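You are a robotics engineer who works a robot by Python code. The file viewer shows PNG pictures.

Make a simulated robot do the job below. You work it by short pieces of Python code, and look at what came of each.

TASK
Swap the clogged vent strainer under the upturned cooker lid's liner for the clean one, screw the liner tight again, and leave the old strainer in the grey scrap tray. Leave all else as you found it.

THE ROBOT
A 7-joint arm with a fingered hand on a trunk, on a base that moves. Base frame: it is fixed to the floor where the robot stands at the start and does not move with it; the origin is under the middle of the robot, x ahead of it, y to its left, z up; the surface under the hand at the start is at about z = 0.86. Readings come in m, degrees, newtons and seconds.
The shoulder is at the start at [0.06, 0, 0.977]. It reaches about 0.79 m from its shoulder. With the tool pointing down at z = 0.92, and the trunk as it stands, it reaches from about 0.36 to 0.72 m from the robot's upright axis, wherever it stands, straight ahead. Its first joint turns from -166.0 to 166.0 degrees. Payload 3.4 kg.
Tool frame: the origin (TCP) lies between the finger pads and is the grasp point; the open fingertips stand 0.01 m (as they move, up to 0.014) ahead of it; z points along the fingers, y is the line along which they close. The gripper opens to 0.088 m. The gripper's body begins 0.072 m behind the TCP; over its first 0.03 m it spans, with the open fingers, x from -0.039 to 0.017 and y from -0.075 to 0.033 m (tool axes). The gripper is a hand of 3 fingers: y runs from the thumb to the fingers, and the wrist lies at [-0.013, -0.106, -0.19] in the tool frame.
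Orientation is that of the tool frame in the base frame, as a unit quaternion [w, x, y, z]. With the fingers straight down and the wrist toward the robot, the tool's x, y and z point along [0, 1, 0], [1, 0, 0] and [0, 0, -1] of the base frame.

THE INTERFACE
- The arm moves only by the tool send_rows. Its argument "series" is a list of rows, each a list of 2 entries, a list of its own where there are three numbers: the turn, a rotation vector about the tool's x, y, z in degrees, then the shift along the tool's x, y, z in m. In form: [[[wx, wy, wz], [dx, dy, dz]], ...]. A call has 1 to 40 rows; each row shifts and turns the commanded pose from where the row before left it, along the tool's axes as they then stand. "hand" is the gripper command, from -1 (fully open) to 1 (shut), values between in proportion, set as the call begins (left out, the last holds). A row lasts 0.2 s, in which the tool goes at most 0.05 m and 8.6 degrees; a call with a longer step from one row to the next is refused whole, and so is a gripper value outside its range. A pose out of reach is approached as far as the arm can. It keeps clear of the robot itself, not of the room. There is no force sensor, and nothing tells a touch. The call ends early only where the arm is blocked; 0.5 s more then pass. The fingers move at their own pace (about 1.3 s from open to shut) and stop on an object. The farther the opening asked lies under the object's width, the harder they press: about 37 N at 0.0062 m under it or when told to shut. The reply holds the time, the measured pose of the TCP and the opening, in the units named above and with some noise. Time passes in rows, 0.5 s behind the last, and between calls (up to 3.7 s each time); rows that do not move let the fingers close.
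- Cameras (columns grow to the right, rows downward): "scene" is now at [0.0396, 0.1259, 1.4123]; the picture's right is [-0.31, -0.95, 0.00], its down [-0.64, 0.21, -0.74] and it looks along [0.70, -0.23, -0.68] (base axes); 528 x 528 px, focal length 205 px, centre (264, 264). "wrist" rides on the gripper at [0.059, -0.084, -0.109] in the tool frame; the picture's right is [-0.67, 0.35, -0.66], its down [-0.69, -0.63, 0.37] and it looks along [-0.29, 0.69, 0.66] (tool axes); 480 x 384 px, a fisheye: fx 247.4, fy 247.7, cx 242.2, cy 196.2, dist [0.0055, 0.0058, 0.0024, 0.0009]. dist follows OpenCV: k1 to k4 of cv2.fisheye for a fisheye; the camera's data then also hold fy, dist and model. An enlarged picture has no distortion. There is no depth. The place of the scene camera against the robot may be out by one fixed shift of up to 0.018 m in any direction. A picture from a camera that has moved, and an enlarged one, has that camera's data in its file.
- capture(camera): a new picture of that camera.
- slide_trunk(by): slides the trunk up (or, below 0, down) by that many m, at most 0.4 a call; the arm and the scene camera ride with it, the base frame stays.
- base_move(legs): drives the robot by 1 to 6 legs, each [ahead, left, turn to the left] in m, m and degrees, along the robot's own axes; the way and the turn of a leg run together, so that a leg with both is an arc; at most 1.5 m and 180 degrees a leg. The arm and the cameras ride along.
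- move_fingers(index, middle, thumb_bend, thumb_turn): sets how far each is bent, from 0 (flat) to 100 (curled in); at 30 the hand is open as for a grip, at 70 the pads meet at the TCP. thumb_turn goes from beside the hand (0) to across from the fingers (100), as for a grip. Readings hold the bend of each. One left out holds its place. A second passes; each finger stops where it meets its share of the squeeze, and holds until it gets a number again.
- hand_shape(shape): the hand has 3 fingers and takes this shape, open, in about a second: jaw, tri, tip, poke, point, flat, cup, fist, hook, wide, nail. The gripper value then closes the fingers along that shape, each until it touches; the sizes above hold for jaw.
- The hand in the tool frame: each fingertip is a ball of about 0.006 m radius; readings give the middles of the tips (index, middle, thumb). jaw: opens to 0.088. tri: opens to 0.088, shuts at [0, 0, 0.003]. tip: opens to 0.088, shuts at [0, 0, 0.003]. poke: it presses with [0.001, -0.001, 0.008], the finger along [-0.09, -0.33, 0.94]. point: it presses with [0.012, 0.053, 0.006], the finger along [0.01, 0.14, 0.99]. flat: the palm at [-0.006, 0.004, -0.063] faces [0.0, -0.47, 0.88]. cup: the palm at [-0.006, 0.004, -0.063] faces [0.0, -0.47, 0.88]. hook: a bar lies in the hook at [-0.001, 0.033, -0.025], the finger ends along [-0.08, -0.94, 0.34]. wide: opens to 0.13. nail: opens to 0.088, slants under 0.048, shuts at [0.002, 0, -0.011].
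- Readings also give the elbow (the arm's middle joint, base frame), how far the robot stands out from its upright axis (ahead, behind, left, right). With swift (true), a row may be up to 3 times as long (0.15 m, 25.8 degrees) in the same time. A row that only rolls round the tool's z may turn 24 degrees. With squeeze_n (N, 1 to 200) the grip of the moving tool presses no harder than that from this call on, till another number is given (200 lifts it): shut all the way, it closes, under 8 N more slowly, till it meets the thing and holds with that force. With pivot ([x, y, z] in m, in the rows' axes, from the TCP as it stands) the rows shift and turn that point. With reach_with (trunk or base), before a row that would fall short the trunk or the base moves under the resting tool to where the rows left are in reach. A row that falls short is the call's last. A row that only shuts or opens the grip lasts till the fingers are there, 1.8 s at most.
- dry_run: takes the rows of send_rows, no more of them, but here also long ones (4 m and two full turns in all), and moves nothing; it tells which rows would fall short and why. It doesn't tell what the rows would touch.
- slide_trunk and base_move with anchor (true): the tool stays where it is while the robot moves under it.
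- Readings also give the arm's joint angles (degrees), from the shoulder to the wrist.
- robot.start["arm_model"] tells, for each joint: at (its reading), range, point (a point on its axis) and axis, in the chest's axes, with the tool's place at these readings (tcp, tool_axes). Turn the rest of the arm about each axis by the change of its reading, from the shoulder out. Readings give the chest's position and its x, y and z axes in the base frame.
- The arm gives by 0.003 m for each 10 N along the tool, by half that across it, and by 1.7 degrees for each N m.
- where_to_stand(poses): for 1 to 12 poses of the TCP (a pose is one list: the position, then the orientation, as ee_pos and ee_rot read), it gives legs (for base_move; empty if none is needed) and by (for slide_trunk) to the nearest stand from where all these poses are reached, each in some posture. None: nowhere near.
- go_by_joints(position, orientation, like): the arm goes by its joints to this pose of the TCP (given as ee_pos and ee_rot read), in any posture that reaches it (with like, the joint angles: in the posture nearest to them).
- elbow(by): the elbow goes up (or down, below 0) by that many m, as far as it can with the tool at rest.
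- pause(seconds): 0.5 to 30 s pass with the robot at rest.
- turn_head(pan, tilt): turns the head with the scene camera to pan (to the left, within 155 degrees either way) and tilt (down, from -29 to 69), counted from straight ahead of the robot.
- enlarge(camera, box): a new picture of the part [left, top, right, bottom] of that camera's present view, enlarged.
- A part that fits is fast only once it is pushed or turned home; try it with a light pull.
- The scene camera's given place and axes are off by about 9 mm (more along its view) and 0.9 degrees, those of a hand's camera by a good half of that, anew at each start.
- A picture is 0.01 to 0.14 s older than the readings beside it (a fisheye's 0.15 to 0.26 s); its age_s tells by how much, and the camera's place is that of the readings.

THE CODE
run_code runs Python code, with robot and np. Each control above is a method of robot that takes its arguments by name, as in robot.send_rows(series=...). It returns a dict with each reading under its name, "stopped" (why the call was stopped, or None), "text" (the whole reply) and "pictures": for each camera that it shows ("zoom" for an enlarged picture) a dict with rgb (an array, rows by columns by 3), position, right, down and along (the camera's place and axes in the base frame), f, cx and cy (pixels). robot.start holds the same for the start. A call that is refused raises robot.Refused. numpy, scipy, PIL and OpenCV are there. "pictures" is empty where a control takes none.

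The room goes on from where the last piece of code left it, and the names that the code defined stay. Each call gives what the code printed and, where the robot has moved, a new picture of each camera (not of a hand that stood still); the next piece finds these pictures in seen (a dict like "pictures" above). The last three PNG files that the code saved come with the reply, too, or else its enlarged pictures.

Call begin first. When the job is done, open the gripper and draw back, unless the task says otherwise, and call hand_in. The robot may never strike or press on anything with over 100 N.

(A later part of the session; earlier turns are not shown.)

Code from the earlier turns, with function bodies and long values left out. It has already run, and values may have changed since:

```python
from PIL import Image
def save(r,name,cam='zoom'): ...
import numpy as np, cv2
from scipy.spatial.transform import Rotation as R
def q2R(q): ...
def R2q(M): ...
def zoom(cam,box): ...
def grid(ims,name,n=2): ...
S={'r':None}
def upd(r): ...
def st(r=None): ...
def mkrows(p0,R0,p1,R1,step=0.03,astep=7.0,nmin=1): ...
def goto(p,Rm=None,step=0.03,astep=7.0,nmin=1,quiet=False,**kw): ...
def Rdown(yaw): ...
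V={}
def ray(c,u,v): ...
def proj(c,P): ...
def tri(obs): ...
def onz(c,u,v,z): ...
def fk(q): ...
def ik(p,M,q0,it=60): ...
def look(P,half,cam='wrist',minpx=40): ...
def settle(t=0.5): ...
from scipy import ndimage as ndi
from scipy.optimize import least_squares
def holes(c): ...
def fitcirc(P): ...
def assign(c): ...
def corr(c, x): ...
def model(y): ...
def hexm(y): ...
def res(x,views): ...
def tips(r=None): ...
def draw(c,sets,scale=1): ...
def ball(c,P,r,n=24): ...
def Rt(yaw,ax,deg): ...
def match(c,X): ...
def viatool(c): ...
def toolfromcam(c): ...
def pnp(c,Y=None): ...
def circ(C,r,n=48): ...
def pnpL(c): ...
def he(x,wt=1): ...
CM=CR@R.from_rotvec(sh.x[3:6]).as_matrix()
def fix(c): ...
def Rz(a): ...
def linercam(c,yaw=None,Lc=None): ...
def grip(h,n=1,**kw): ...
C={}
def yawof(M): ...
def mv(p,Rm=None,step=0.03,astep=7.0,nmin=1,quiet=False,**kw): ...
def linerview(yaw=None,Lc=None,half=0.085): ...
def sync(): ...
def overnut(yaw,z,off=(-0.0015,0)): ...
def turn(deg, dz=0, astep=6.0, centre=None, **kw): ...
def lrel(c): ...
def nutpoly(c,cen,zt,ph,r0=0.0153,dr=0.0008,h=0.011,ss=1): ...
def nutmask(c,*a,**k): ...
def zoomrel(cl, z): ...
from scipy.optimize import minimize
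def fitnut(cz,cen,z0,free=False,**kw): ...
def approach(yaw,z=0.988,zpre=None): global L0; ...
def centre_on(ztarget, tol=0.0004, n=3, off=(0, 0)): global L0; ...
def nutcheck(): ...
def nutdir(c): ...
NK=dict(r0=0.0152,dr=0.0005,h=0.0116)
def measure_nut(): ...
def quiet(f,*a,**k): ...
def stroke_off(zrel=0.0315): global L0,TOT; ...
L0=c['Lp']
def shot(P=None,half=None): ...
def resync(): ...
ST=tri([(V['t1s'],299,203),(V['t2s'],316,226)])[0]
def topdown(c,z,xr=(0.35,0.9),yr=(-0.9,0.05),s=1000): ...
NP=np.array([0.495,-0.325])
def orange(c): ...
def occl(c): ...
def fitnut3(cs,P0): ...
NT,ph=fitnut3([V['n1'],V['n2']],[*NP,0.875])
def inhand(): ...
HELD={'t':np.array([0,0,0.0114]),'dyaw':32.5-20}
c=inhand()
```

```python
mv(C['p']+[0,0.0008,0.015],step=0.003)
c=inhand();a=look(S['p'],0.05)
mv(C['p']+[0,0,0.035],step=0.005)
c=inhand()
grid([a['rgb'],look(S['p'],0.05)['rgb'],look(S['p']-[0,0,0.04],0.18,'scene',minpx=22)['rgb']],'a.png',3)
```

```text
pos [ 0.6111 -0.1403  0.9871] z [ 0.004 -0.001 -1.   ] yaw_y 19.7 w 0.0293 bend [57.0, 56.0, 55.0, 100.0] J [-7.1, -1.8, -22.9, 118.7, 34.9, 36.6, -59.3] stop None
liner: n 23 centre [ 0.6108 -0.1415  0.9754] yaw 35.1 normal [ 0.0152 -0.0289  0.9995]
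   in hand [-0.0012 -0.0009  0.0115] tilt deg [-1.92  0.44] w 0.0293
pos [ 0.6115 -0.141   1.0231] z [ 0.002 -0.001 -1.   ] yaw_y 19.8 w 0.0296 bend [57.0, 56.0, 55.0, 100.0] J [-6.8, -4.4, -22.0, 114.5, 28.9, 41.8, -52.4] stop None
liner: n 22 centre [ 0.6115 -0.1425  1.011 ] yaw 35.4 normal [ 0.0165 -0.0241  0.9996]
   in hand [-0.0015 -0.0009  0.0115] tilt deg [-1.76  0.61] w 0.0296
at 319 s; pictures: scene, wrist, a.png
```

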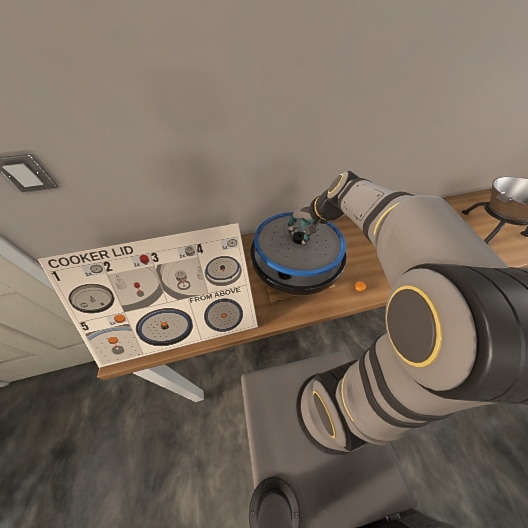

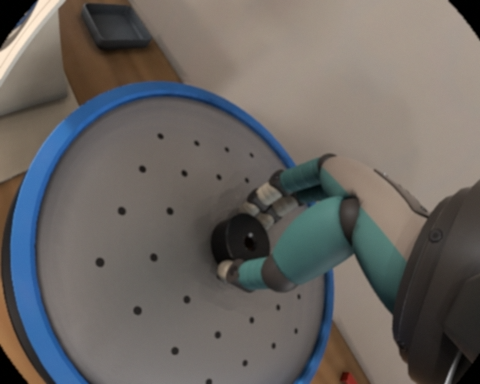

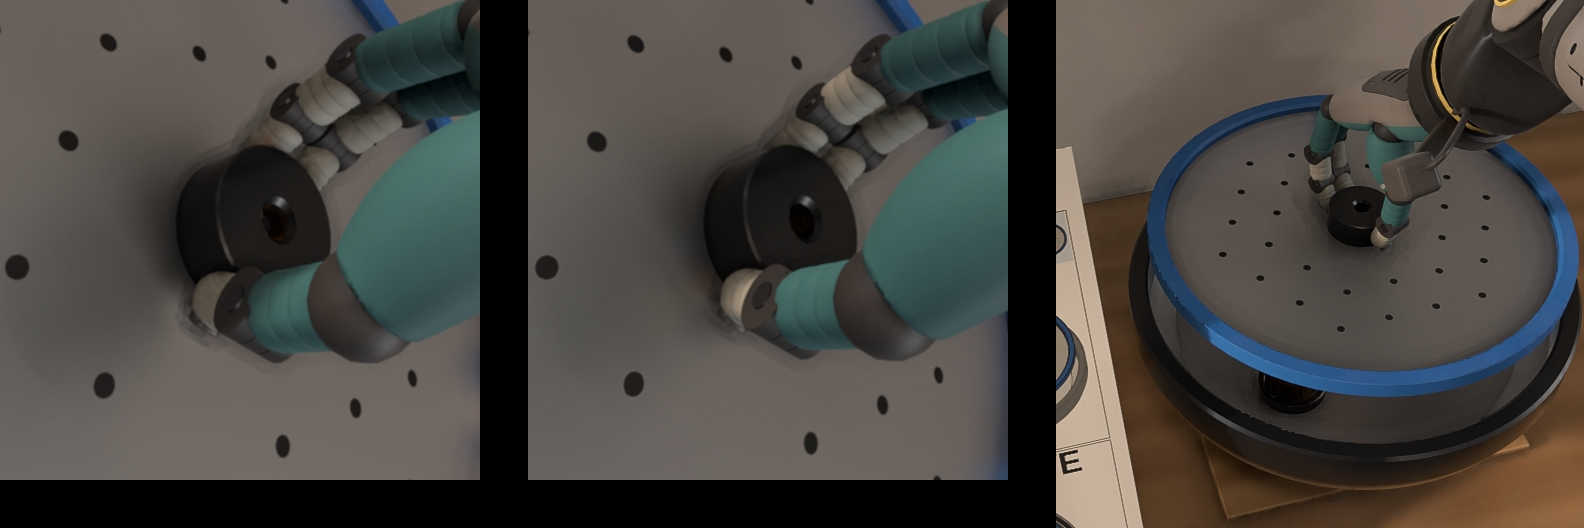

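```python
LP=np.array([0.585,-0.505])
resync()
print(robot.dry_run(series=mkrows(C['p'],C['R'],np.r_[LP,1.03],Rdown(0),0.05)+mkrows(np.r_[LP,1.03],Rdown(0),np.r_[LP,0.875],Rdown(0),0.05))['text'])
mv(C['p']+[0,0,0.01],step=0.005,quiet=True)
mv([*LP,1.03],Rdown(0),step=0.012,astep=3)
c=inhand();resync()
mv([*LP,0.91],Rdown(0),step=0.008)
c=inhand();resync()
upd(robot.turn_head(pan=-30,tilt=50))
```

```text
every row is in reach
fingertips at the last pose, as now bent (base frame): [[0.604, -0.497, 0.872], [0.605, -0.513, 0.871], [0.559, -0.505, 0.873]]
pos [ 0.586  -0.5035  1.0309] z [-0.006  0.    -1.   ] yaw_y 0.0 w 0.0291 bend [57.0, 56.0, 55.0, 100.0] J [36.7, 41.5, -37.9, 57.8, 59.0, 75.1, -73.6] stop None
liner: n 23 centre [ 0.585  -0.5057  1.0189] yaw 17.2 normal [0.0205 0.0084 0.9998]
   in hand [-0.0025 -0.0013  0.0117] tilt deg [0.49 0.82] w 0.0291
pos [ 0.5836 -0.506   0.9103] z [ 0.004 -0.001 -1.   ] yaw_y 0.0 w 0.0292 bend [57.0, 56.0, 54.0, 100.0] J [36.1, 46.5, -34.1, 72.7, 66.5, 61.6, -89.1] stop None
liner: n 23 centre [ 0.5818 -0.5077  0.8985] yaw 17.0 normal [-0.0003 -0.0433  0.999 ]
   in hand [-0.0019 -0.0012  0.012 ] tilt deg [-2.57  0.09] w 0.0292
at 333 s; pictures: scene, wrist, 558_zoom.png, 563_zoom.png
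```

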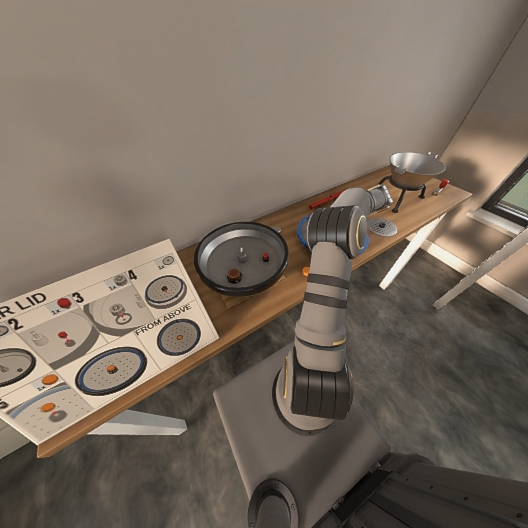

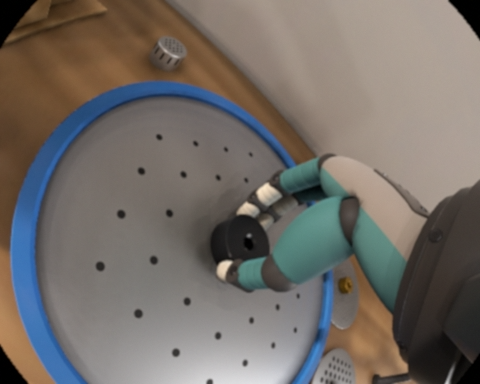

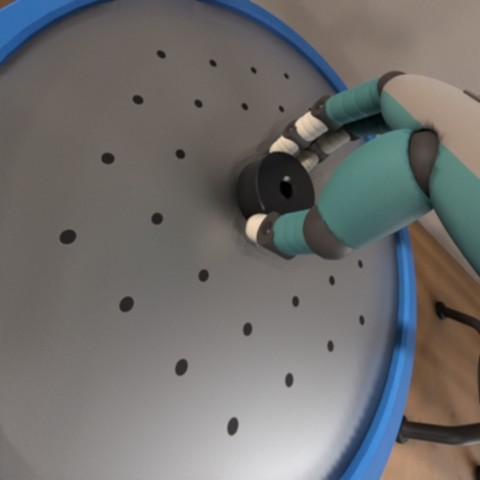

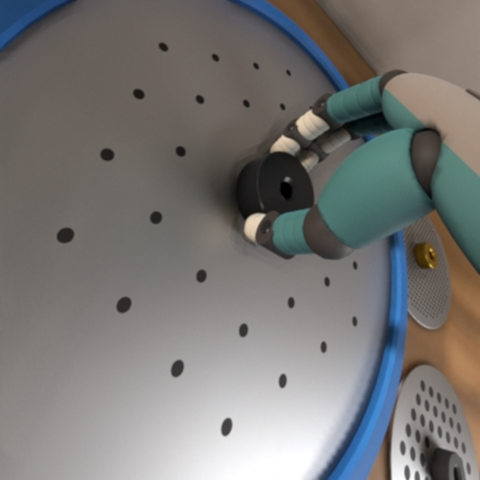

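```python
for z in [0.89,0.883,0.879,0.876,0.873]:
    mv([*LP,z],Rdown(0),step=0.003,quiet=True);t0=HELD['t'][2];c=inhand()
    if HELD['t'][2]<t0-0.0004 : break
st()
Image.fromarray(c['rgb']).save('a.png')
```

```text
liner: n 22 centre [ 0.5841 -0.507   0.8781] yaw 16.5 normal [ 0.0016 -0.0352  0.9993]
   in hand [-0.0018 -0.0013  0.0121] tilt deg [-2.18  0.23] w 0.0291
liner: n 22 centre [ 0.5835 -0.5077  0.8707] yaw 16.5 normal [ 0.0014 -0.0367  0.9993]
   in hand [-0.0018 -0.0013  0.0121] tilt deg [-2.15  0.23] w 0.0291
liner: n 22 centre [ 0.584  -0.5078  0.8678] yaw 16.5 normal [ 0.0004 -0.0186  0.9998]
   in hand [-0.002  -0.0013  0.0121] tilt deg [-1.29  0.25] w 0.0291
liner: n 22 centre [ 0.5841 -0.5077  0.866 ] yaw 16.5 normal [ 0.0032 -0.0023  1.    ]
   in hand [-0.0022 -0.0013  0.0117] tilt deg [-0.06  0.19] w 0.0292
liner: n 23 centre [ 0.5834 -0.5082  0.8656] yaw 16.5 normal [-0.     -0.0005  0.9999]
   in hand [-0.0023 -0.0011  0.0109] tilt deg [ 0.11 -0.1 ] w 0.0305
pos [ 0.5846 -0.5066  0.8759] z [-0.003  0.003 -1.   ] yaw_y 0.2 w 0.0305 bend [58.0, 57.0, 55.0, 100.0] J [37.2, 49.7, -32.0, 73.2, 68.3, 58.8, -92.0] stop None
at 339 s; pictures: scene, wrist, a.png
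```

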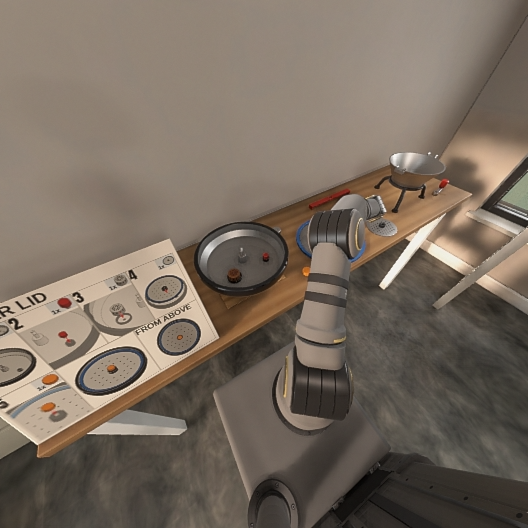

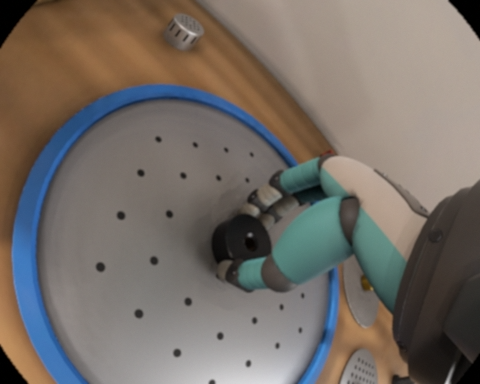

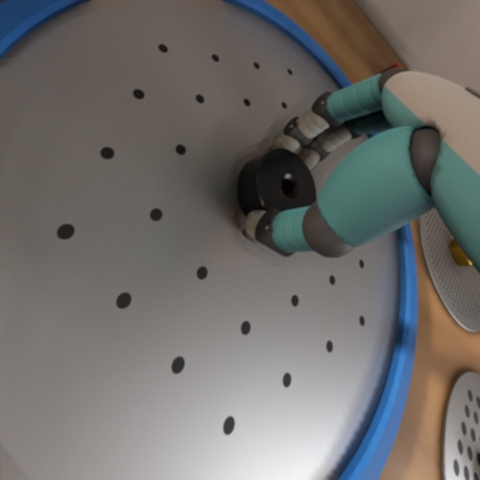

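```python
mv(C['p']+[0,0,0.002],quiet=True)
grip(0.1);grip(-0.45);resync()
mv([*LP,0.93],Rdown(0),step=0.015,quiet=True)
c=linerview(yaw=16.5,Lc=np.r_[LP,0.866]);LT=c['Lp'].copy()
mv([0.58,-0.47,1.05],Rdown(0),step=0.03,quiet=True)
upd(robot.turn_head(pan=-12,tilt=50))
V['open_s']=look(L0-[0,0,0.02],0.16,'scene')
LID=[]
for p,yaw in [([0.60,-0.17,1.06],0),([0.60,-0.14,1.04],50),([0.60,-0.12,1.06],100)]:
    mv(p,Rdown(yaw),quiet=True);settle();LID.append(shot(L0-[0,0,0.03],0.12))
grid([V['open_s']['rgb']]+[c['rgb'] for c in LID],'a.png')
```

```text
w 0.0385 [53.0, 53.0, 52.0, 100.0] [[0.0082, 0.0248, 0.0037], [-0.0067, 0.0254, 0.0023], [0.0007, -0.029, 0.003]]
w 0.0644 [41.0, 41.0, 41.0, 99.0] [[0.0068, 0.0379, 0.004], [-0.0066, 0.0369, 0.0026], [0.0, -0.039, 0.003]]
liner: n 26 centre [ 0.5837 -0.5079  0.867 ] yaw 16.5 normal [0.0026 0.0011 1.    ]
at 355 s; pictures: scene, wrist, a.png
```

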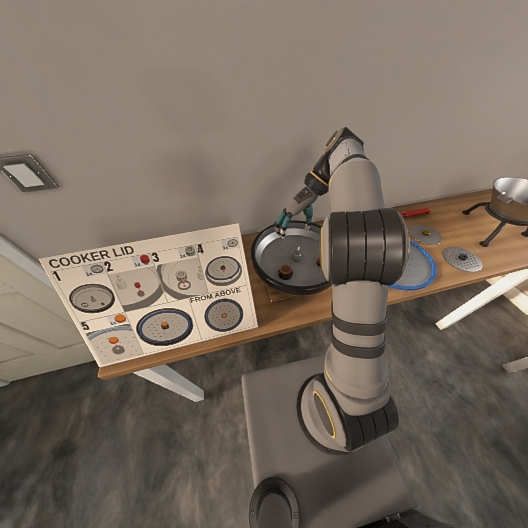

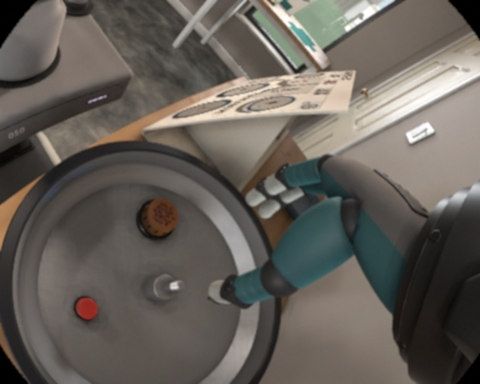

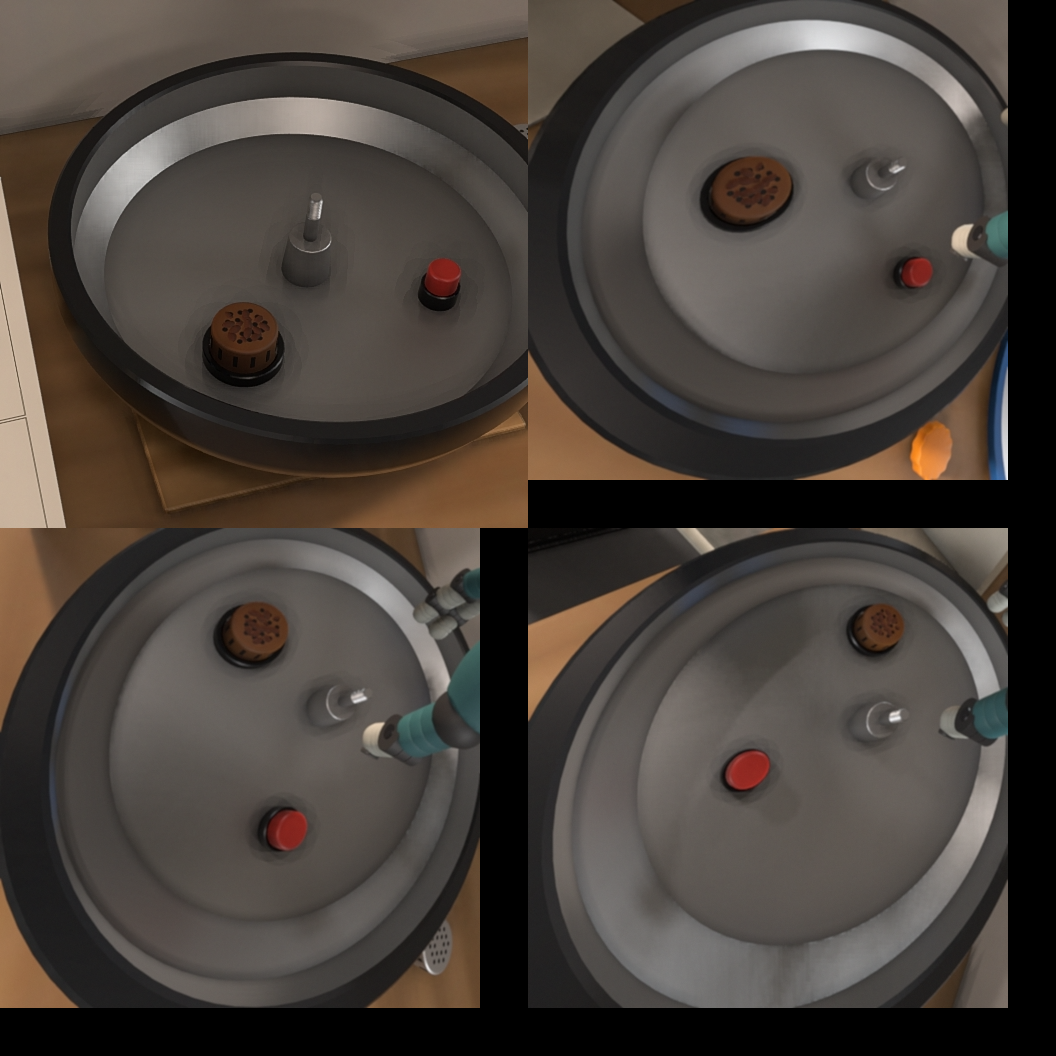

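```python
OS=tri([(LID[0],224,186),(LID[1],262,100),(LID[2],355,99)]);print('old strainer top',OS)
SD=tri([(LID[0],372,165),(LID[1],366,166),(LID[2],375,187)]);print('stud top',SD)
RV=tri([(LID[0],391,272),(LID[1],291,302),(LID[2],220,242)]);print('red top',RV)
OS=OS[0];SD=SD[0];RV=RV[0]
resync();VS=[];VD=[]
for p,yaw in [([0.555,-0.11,1.02],90),([0.57,-0.11,1.02],45),([0.56,-0.115,1.02],0)]:
    mv(p,Rdown(yaw),quiet=True);settle();VS.append(shot(OS-[0,0,0.01],0.03));VD.append(shot(SD-[0,0,0.02],0.03))
grid([c['rgb'] for c in VS+VD],'a.png',3)
```

```text
old strainer top (array([ 0.5611, -0.0871,  0.9426]), [0.001, 0.0013, 0.0007])
stud top (array([ 0.6107, -0.1414,  0.983 ]), [0.0014, 0.0009, 0.0005])
red top (array([ 0.5748, -0.2081,  0.9454]), [0.0006, 0.001, 0.0006])
at 362 s; pictures: scene, wrist, a.png
```

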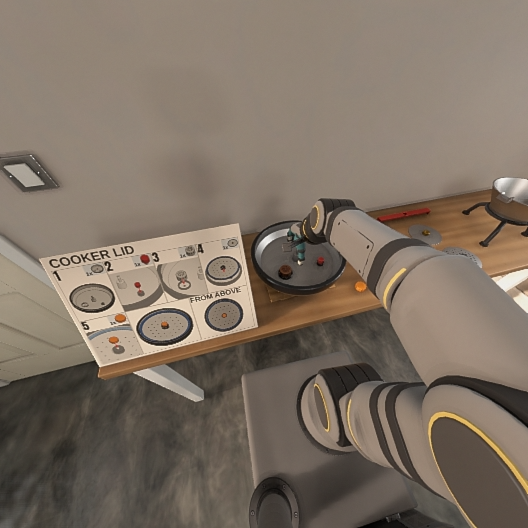

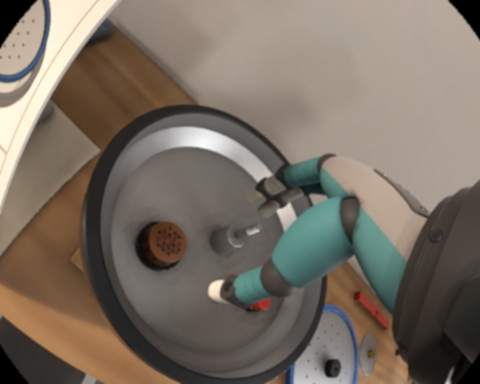

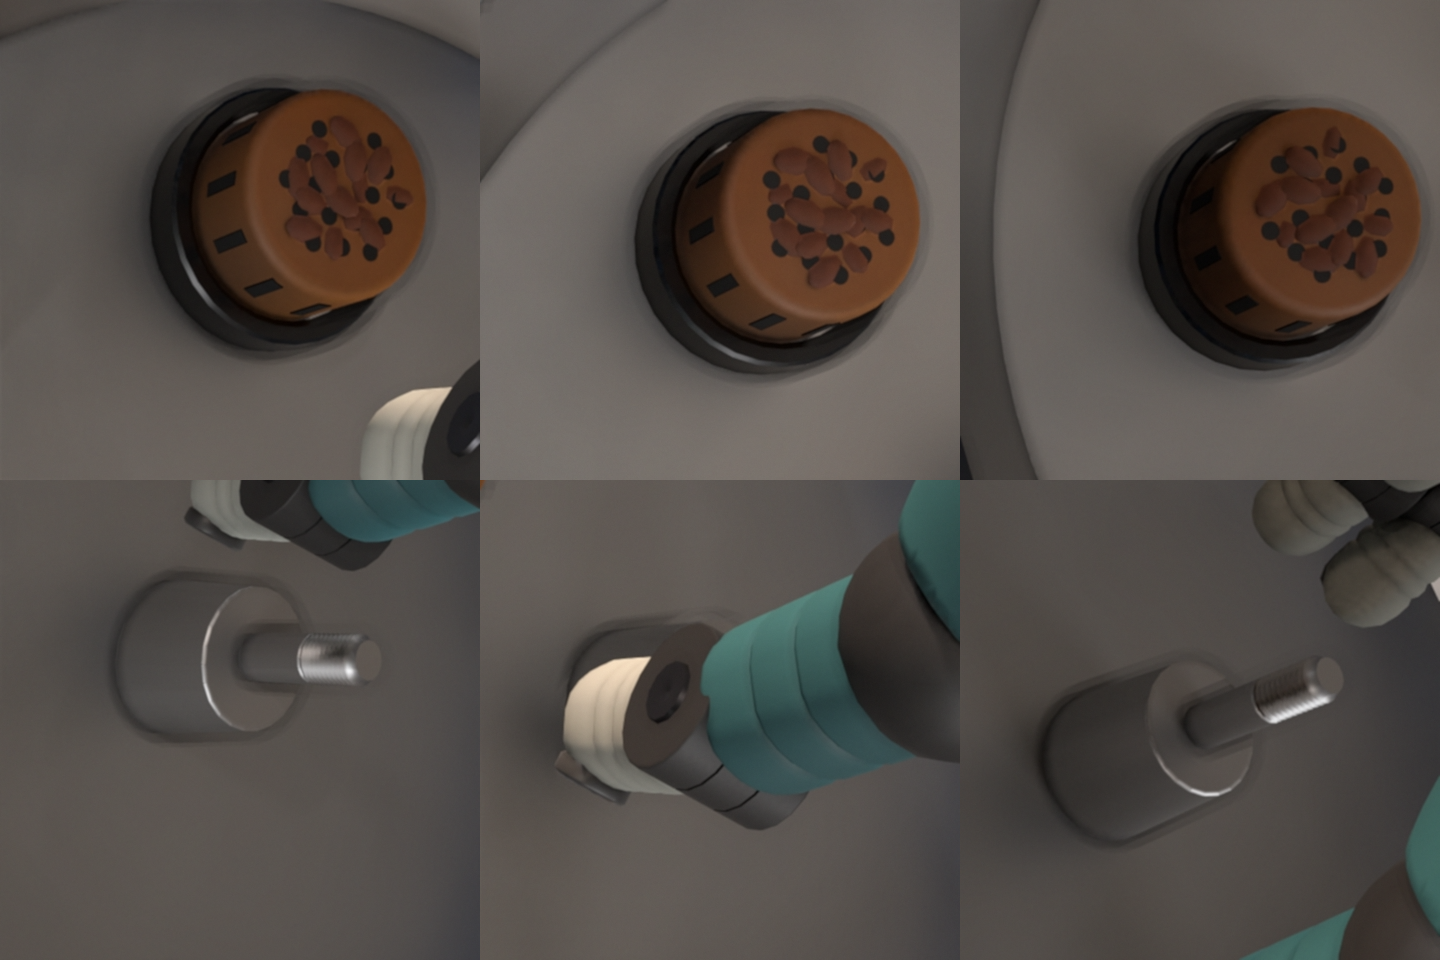

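```python
OS,e=tri([(VS[0],339,195),(VS[1],348,213),(VS[2],366,208)]);print(OS,e)
SD,e=tri([(VD[0],369,180),(VD[2],369,195)]);print(SD,e)
ims=[draw(c,[(proj(c,circ(OS-[0,0,0.001],0.018)),'red'),(proj(c,circ(OS-[0,0,0.0165],0.018)),'lime'),(proj(c,circ(OS-[0,0,0.0165],0.0222)),'cyan'),(proj(c,circ(OS-[0,0,0.023],0.0222)),'yellow')],2)[100:800,250:950] for c in VS]
ims+=[draw(c,[(proj(c,circ(SD-[0,0,0.001],0.004,24)),'red'),(proj(c,circ(SD-[0,0,0.032],0.012)),'lime'),(proj(c,circ(SD-[0,0,0.063],0.015)),'cyan')],2)[100:800,150:850] for c in (VD[0],VD[2])]
grid([cv2.resize(i,None,fx=0.75,fy=0.75) for i in ims],'a.png',3)
```

```text
[ 0.5584 -0.0897  0.9497] [0.0003, 0.0006, 0.0003]
[ 0.6096 -0.1415  0.9863] [0.0001, 0.0001]
at 362 s; pictures: a.png
```

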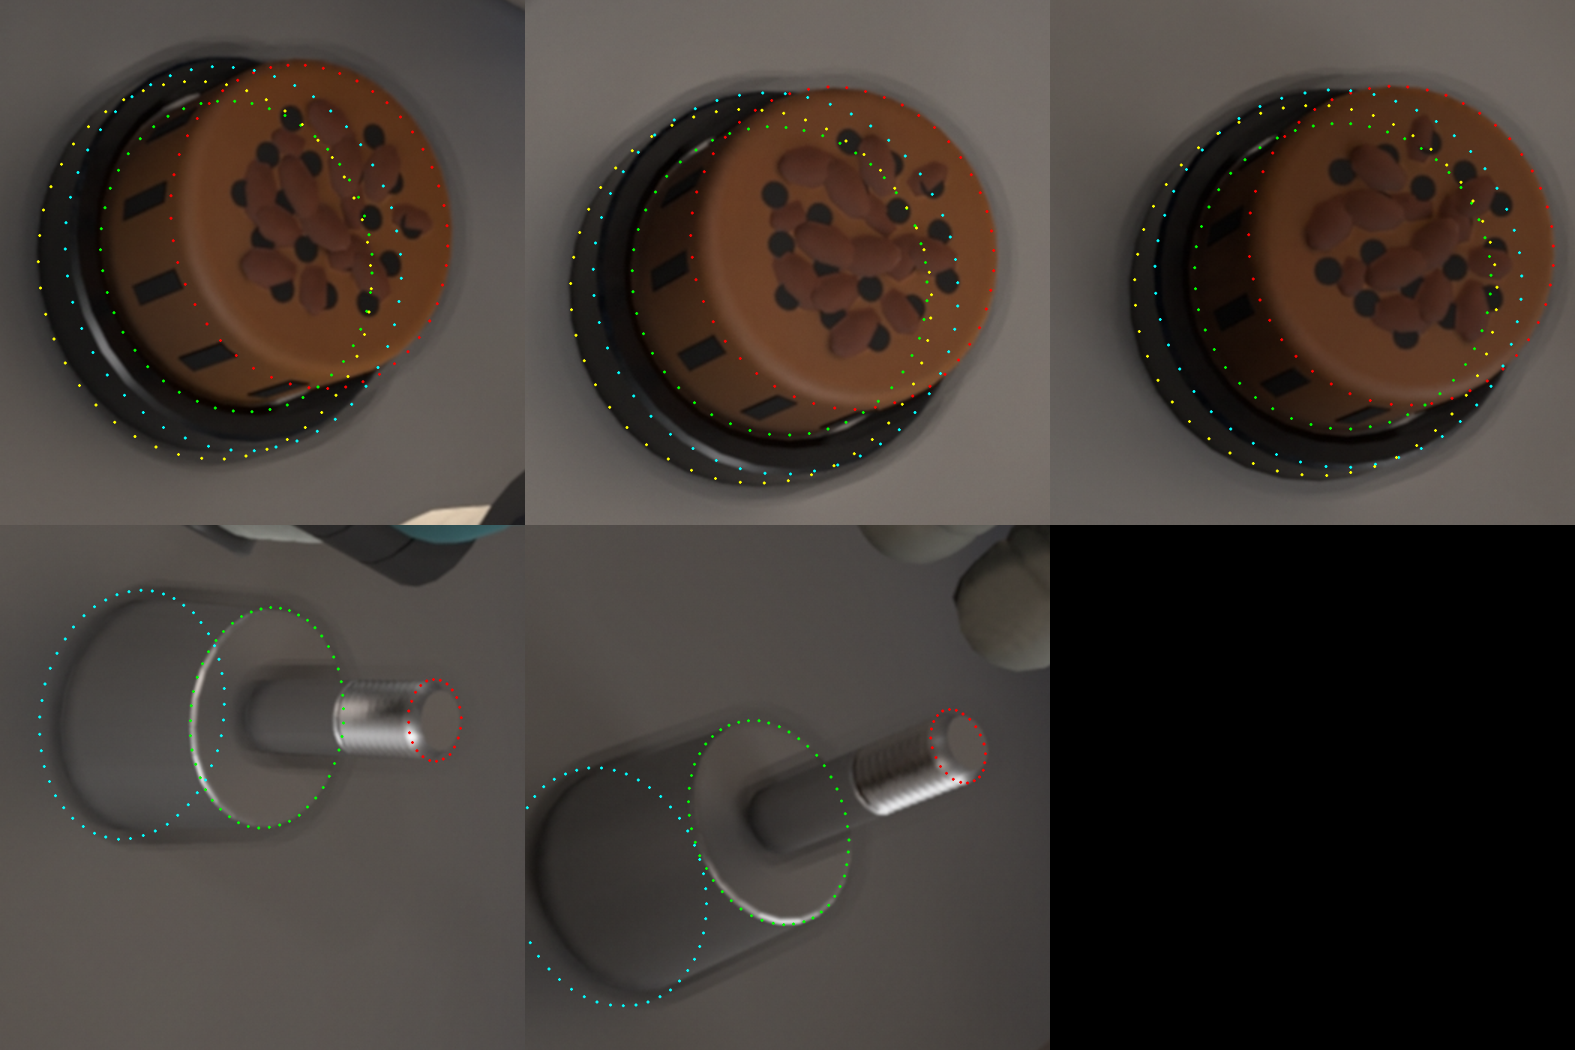

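```python
def fine(p,M,n=2,tol=0.0007):
    for i in range(n):
        settle();resync();e=np.array(p)-C['p']
        if np.abs(e).max()<tol: break
        mv(p,M,step=0.004,quiet=True)
    c=shot();print('at',c['toolp'],'err',c['toolp']-np.array(p));return c
def rel(c,P): return c['toolR'].T@(np.array(P)-c['toolp'])
grip(-0.3)
mv([*OS[:2],1.0],Rdown(45),quiet=True);resync()
mv([*OS[:2],0.965],Rdown(45),step=0.01,quiet=True);fine([*OS[:2],0.965],Rdown(45))
a=shot(OS,0.035)
mv([*OS[:2],0.9462],Rdown(45),step=0.005,quiet=True);fine([*OS[:2],0.9462],Rdown(45))
b=shot(OS,0.035);V['os_at']=b
grid([draw(c,[(proj(c,circ(OS-[0,0,0.001],0.018)),'red'),(proj(c,circ(OS-[0,0,0.023],0.0222)),'yellow')]) for c in (a,b)]+[look(OS,0.06,'scene',minpx=22)['rgb']],'a.png',3)
```

```text
w 0.0586 [44.0, 44.0, 43.0, 99.0] [[0.0074, 0.0349, 0.0035], [-0.0074, 0.0359, 0.003], [0.0007, -0.0352, 0.0033]]
at [ 0.5585 -0.0893  0.9653] err [0.0001 0.0004 0.0003]
at [ 0.5584 -0.0897  0.9456] err [ 0.     -0.     -0.0006]
at 370 s; pictures: scene, wrist, a.png
```

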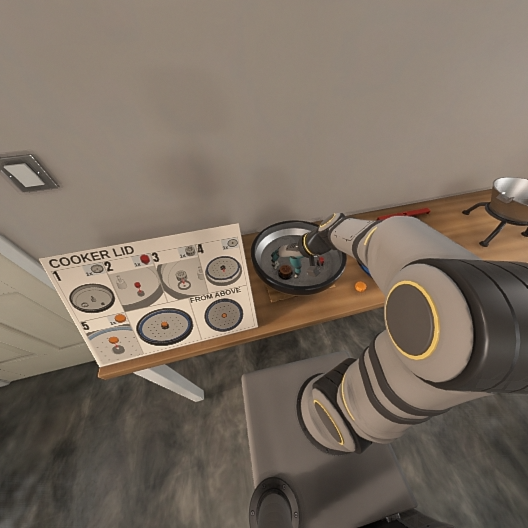

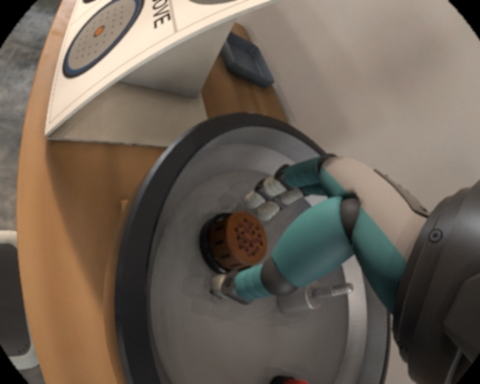

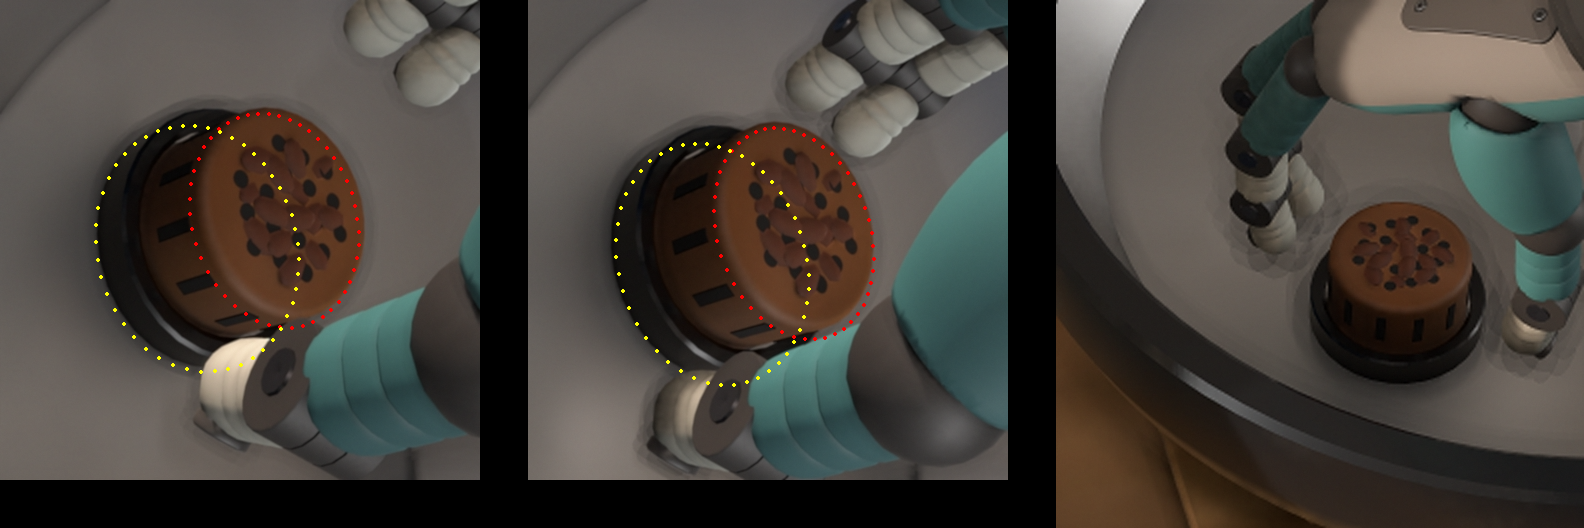

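```python
grip(0.43,squeeze_n=20)
a=shot(OS,0.035);print(a['toolp'])
mv(C['p']+[0,0,0.007],step=0.0015)
b=shot(OS,0.035)
grid([draw(c,[(proj(c,circ(OS-[0,0,0.001],0.018)),'red'),(proj(c,circ(OS-[0,0,0.023],0.0222)),'yellow')]) for c in (a,b)]+[look(OS,0.06,'scene',minpx=22)['rgb']],'a.png',3)
```

```text
w 0.0256 [57.0, 58.0, 56.0, 100.0] [[0.0077, 0.0184, 0.0032], [-0.0069, 0.0191, 0.0037], [0.0001, -0.0215, 0.0014]]
[ 0.5587 -0.0895  0.9456]
pos [ 0.5588 -0.0894  0.9528] z [-0.004  0.002 -1.   ] yaw_y 44.7 w 0.0271 bend [57.0, 58.0, 56.0, 100.0] J [-18.7, -4.5, -32.3, 128.0, 43.5, 43.9, -87.6] stop None
at 373 s; pictures: scene, wrist, a.png
```

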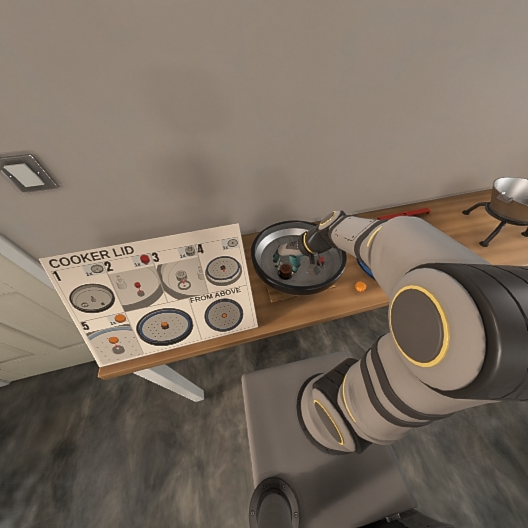

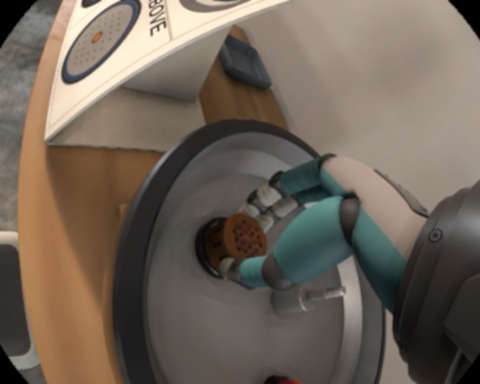

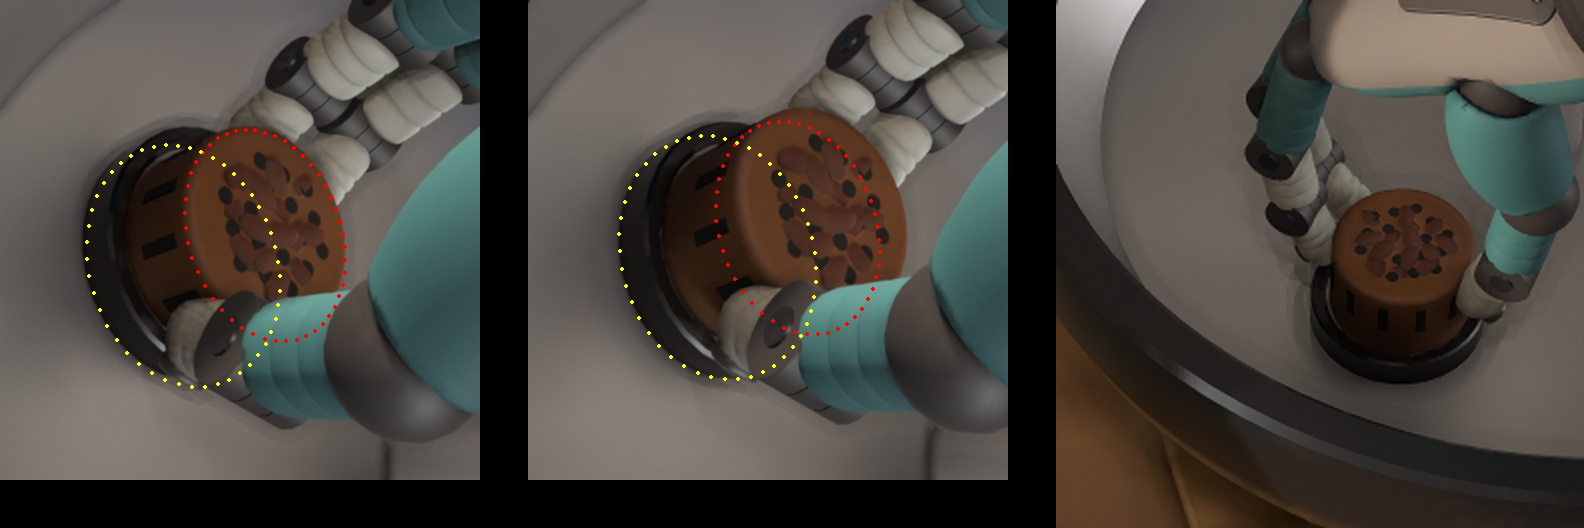

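```python
mv(C['p']+[0,0,0.02],step=0.004,quiet=True)
mv([*OS[:2],1.03],Rdown(45),step=0.012,quiet=True);settle();resync()
V['ring1']=shot(OS-[0,0,0.02],0.03);V['oldh']=shot(S['p'],0.03)
TP=np.array([0.60,-0.335])
mv([*TP,1.03],Rdown(25),step=0.02,quiet=True);resync()
mv([*TP,0.90],Rdown(25),step=0.015,quiet=True);fine([*TP,0.90],Rdown(25))
mv([*TP,0.8795],Rdown(25),step=0.004);a=shot(S['p'],0.03)
grid([V['ring1']['rgb'],V['oldh']['rgb'],a['rgb']],'a.png',3)
```

```text
at [ 0.6001 -0.3358  0.9   ] err [ 0.0001 -0.0008  0.    ]
pos [ 0.5996 -0.3362  0.8813] z [ 0.001  0.002 -1.   ] yaw_y 25.1 w 0.0271 bend [58.0, 59.0, 56.0, 100.0] J [11.6, 35.5, -40.7, 100.0, 70.7, 61.8, -111.8] stop None
at 387 s; pictures: scene, wrist, a.png
```

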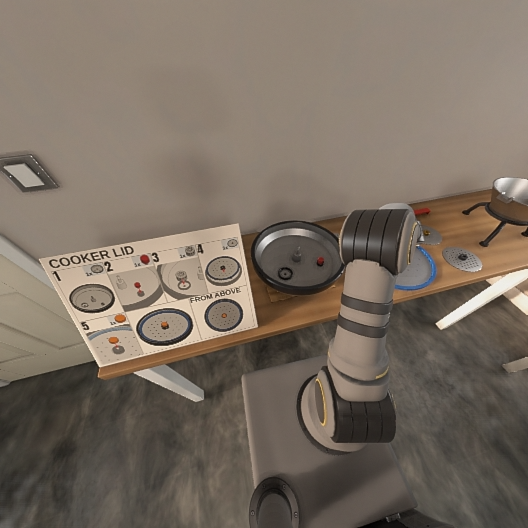

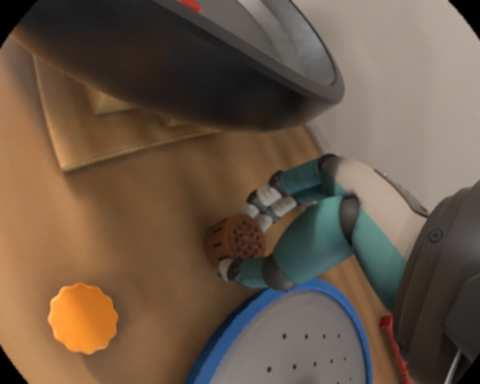

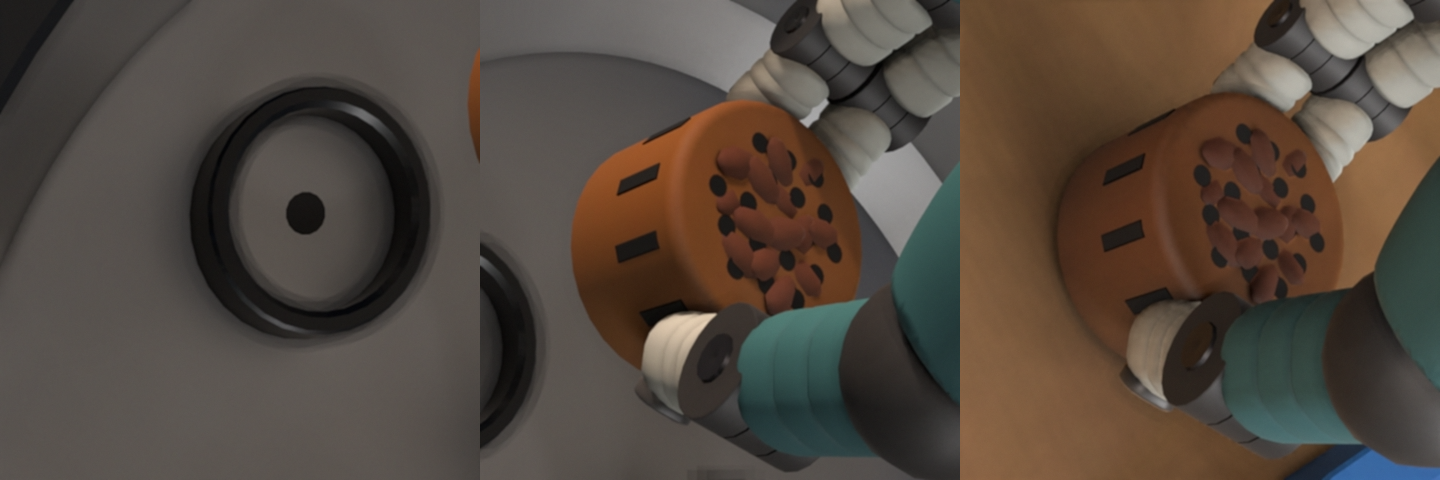

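```python
grip(0.15);grip(-0.3);resync()
mv([*TP,0.94],Rdown(25),step=0.015,quiet=True);settle();resync()
V['old1']=shot([*TP,0.875],0.03)
mv([*ST[:2],0.94],Rdown(25),step=0.02,quiet=True);settle();resync()
V['c1']=shot(ST-[0,0,0.01],0.03)
mv([*ST[:2],0.905],Rdown(25),step=0.012,quiet=True);settle();resync()
V['c2']=shot(ST-[0,0,0.01],0.03)
grid([V['old1']['rgb']]+[draw(c,[(proj(c,circ(ST-[0,0,0.001],0.018)),'red'),(proj(c,circ(ST-[0,0,0.023],0.018)),'yellow')]) for c in (V['c1'],V['c2'])],'a.png',3)
```

```text
w 0.0373 [53.0, 53.0, 53.0, 100.0] [[0.0085, 0.0236, 0.0033], [-0.0075, 0.0252, 0.003], [0.0006, -0.0258, 0.0027]]
w 0.0577 [44.0, 44.0, 44.0, 99.0] [[0.0077, 0.0338, 0.0029], [-0.0071, 0.0346, 0.0026], [0.0, -0.036, 0.0026]]
at 395 s; pictures: scene, wrist, a.png
```

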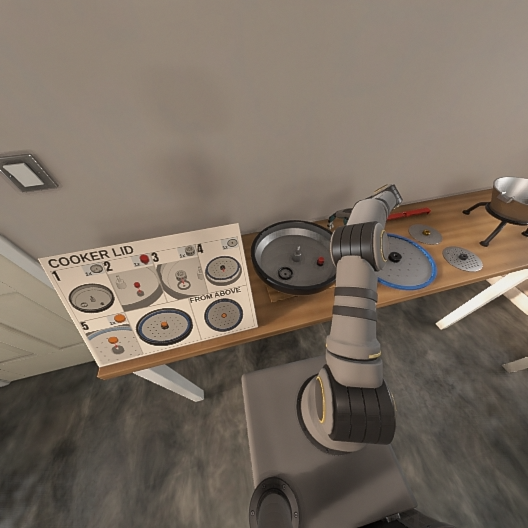

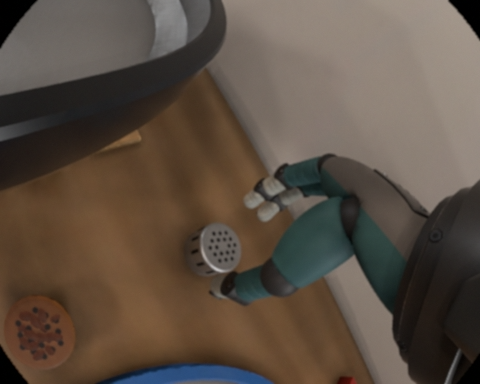

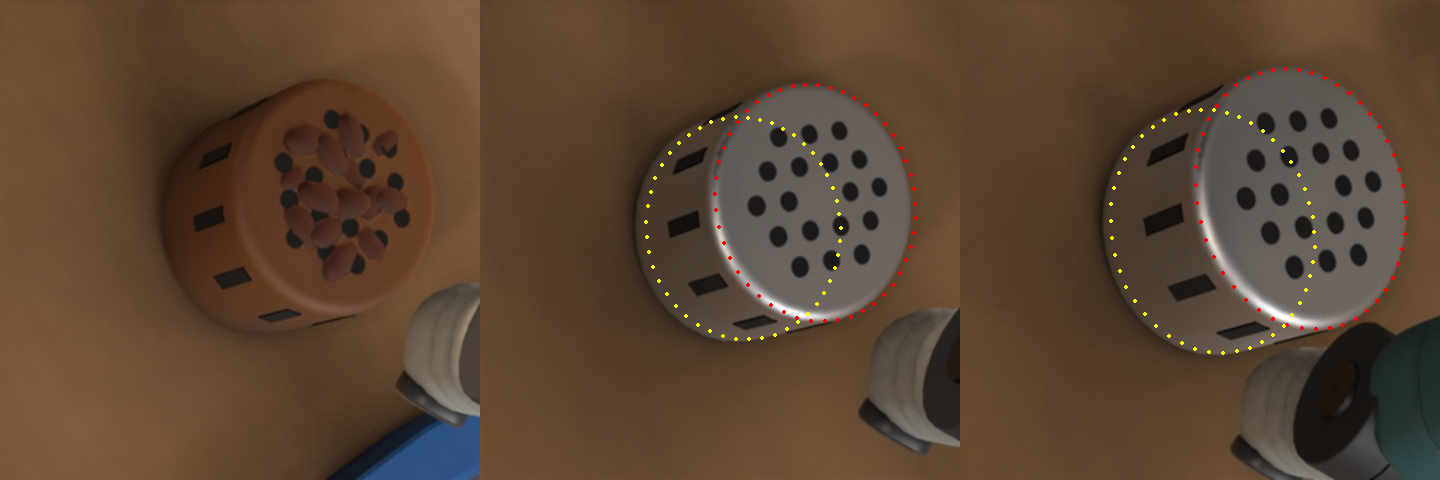

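```python
GS=np.array([[i+j*0.5,j*np.sqrt(3)/2] for i in range(-3,4) for j in range(-3,4)]);g=np.linalg.norm(GS,axis=1);GS=GS[(g>0.5)&(g<2.05)]
def sholes(c,top):
    g=c['rgb'].astype(np.float32).mean(2);m0=np.zeros(g.shape,np.uint8);cv2.fillPoly(m0,[np.round(proj(c,circ(top,0.0155))).astype(np.int32)],1)
    bg=cv2.morphologyEx(g,cv2.MORPH_CLOSE,np.ones((35,35),np.uint8));m=(g<0.6*bg);L,n=ndi.label(m);out=[]
    for i in range(1,n+1):
        mm=L==i;a=mm.sum()
        if a<60 or a>900 or (m0[mm]==0).any(): continue
        cy,cx=ndi.center_of_mass(mm);out.append((cx+.5,cy+.5,a))
    out=np.array(out);return out[out[:,2]>0.6*np.median(out[:,2]),:2]
def shex(top,a,yaw,tilt=(0,0)):
    M=R.from_rotvec([tilt[0],tilt[1],0]).as_matrix()@Rz(yaw);return np.c_[a*GS,np.zeros(len(GS))]@M.T+top
def sfit(cs,top,a=None,tilt=False):
    H=[sholes(c,top) for c in cs]
    def f(x):
        o=[]
        for c,h in zip(cs,H):
            uv=proj(c,shex(x[:3],a or x[4],x[3],x[5:7] if tilt else (0,0)));D=h[:,None]-uv[None];k=np.linalg.norm(D,axis=2).argmin(1);o.append(D[np.arange(len(h)),k].ravel())
        return np.concatenate(o)
    best=None
    for y in (0,15,30,45):
        s=least_squares(f,np.r_[top,y,0.0052,0,0],loss='soft_l1',x_scale=[1e-3]*3+[5,1e-4,0.05,0.05])
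        if best is None or s.cost<best.cost: best=s
    print('strainer fit',best.x,'n',[len(h) for h in H],'res %.2f'%np.abs(best.fun).mean());return best.x
x=sfit([V['c1'],V['c2']],ST)
for c in (V['c1'],V['c2']):
    for a_ in (0.005,0.0052,0.0055): sfit([c],ST,a=a_)
```

```text
strainer fit [ 0.7213 -0.3428  0.8898 39.8589  0.0054  0.      0.    ] n [18, 18] res 0.44
strainer fit [ 0.7134 -0.3412  0.9015 39.7691  0.0052  0.      0.    ] n [18] res 0.14
strainer fit [ 0.7175 -0.342   0.8954 39.7691  0.0052  0.      0.    ] n [18] res 0.14
strainer fit [ 0.7236 -0.3432  0.8863 39.7691  0.0052  0.      0.    ] n [18] res 0.14
strainer fit [ 0.7141 -0.3416  0.8986 39.8891  0.0052  0.      0.    ] n [18] res 0.18
strainer fit [ 0.718  -0.3423  0.8938 39.8891  0.0052  0.      0.    ] n [18] res 0.18
strainer fit [ 0.724  -0.3434  0.8865 39.8891  0.0052  0.      0.    ] n [18] res 0.18
at 395 s; pictures: none, as the robot has not moved
```

```python
def sholes(c,top):
    g=c['rgb'].astype(np.float32).mean(2);m0=np.zeros(g.shape,np.uint8);P=proj(c,circ(top,0.016));cv2.fillPoly(m0,[np.round(P).astype(np.int32)],1)
    A=m0.sum();bg=cv2.morphologyEx(g,cv2.MORPH_CLOSE,np.ones((35,35),np.uint8));m=(g<0.6*bg);L,n=ndi.label(m);out=[]
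    for i in range(1,n+1):
        mm=L==i;a=mm.sum()
        if a<A*0.002 or a>A*0.02 or (m0[mm]==0).any(): continue
        cy,cx=ndi.center_of_mass(mm);out.append((cx+.5,cy+.5,a))
    out=np.array(out);return out[out[:,2]>0.6*np.median(out[:,2]),:2]
x=sfit([V['c1'],V['c2'],V['t1s'],V['t2s']],ST)
print(tri([(V['c1'],339.5,196.5),(V['c2'],352,190),(V['t1s'],300.5,202),(V['t2s'],316,226.5)]))
```

```text
strainer fit [ 0.7254 -0.3438  0.8846 39.8408  0.0056  0.      0.    ] n [18, 18, 18, 18] res 1.52
(array([ 0.7256, -0.3439,  0.8841]), [0.0007, 0.0003, 0.0003, 0.0004])
at 395 s; pictures: none, as the robot has not moved
```

```python
ST=np.array([0.7255,-0.3439,0.8842]);SA=0.00562
mv([*ST[:2],0.8808],Rdown(25),step=0.006,quiet=True);fine([*ST[:2],0.8808],Rdown(25))
a=shot(ST,0.03);x=sfit([a],ST,a=SA,tilt=True);print('rel',rel(a,x[:3]))
grip(0.43,squeeze_n=20)
mv(C['p']+[0,0,0.03],step=0.005);settle()
b=shot(S['p'],0.03);x=sfit([b],b['toolp']+[0,0,0.0035],a=SA,tilt=True);print('rel',rel(b,x[:3]),np.degrees(x[5:7]))
grid([a['rgb'],b['rgb']],'a.png')
```

```text
at [ 0.7251 -0.3429  0.88  ] err [-0.0004  0.001  -0.0008]
strainer fit [ 0.7273 -0.3439  0.8837 39.7859  0.0058 -0.0056  0.0031] n [18] res 0.12
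rel [-0.0019  0.0016 -0.0037]
w 0.0259 [58.0, 58.0, 55.0, 100.0] [[0.0081, 0.019, 0.0037], [-0.0082, 0.0192, 0.0031], [0.0003, -0.0217, 0.002]]
pos [ 0.7259 -0.3417  0.911 ] z [-0.    -0.004 -1.   ] yaw_y 25.0 w 0.026 bend [58.0, 58.0, 56.0, 100.0] J [14.7, 53.3, -37.9, 62.1, 69.5, 67.5, -87.5] stop None
strainer fit [ 0.7275 -0.3433  0.9144 37.5542  0.0053 -0.004   0.0152] n [18] res 0.11
rel [-0.002   0.001  -0.0034] [-0.229   0.8728]
at 404 s; pictures: scene, wrist, a.png
```

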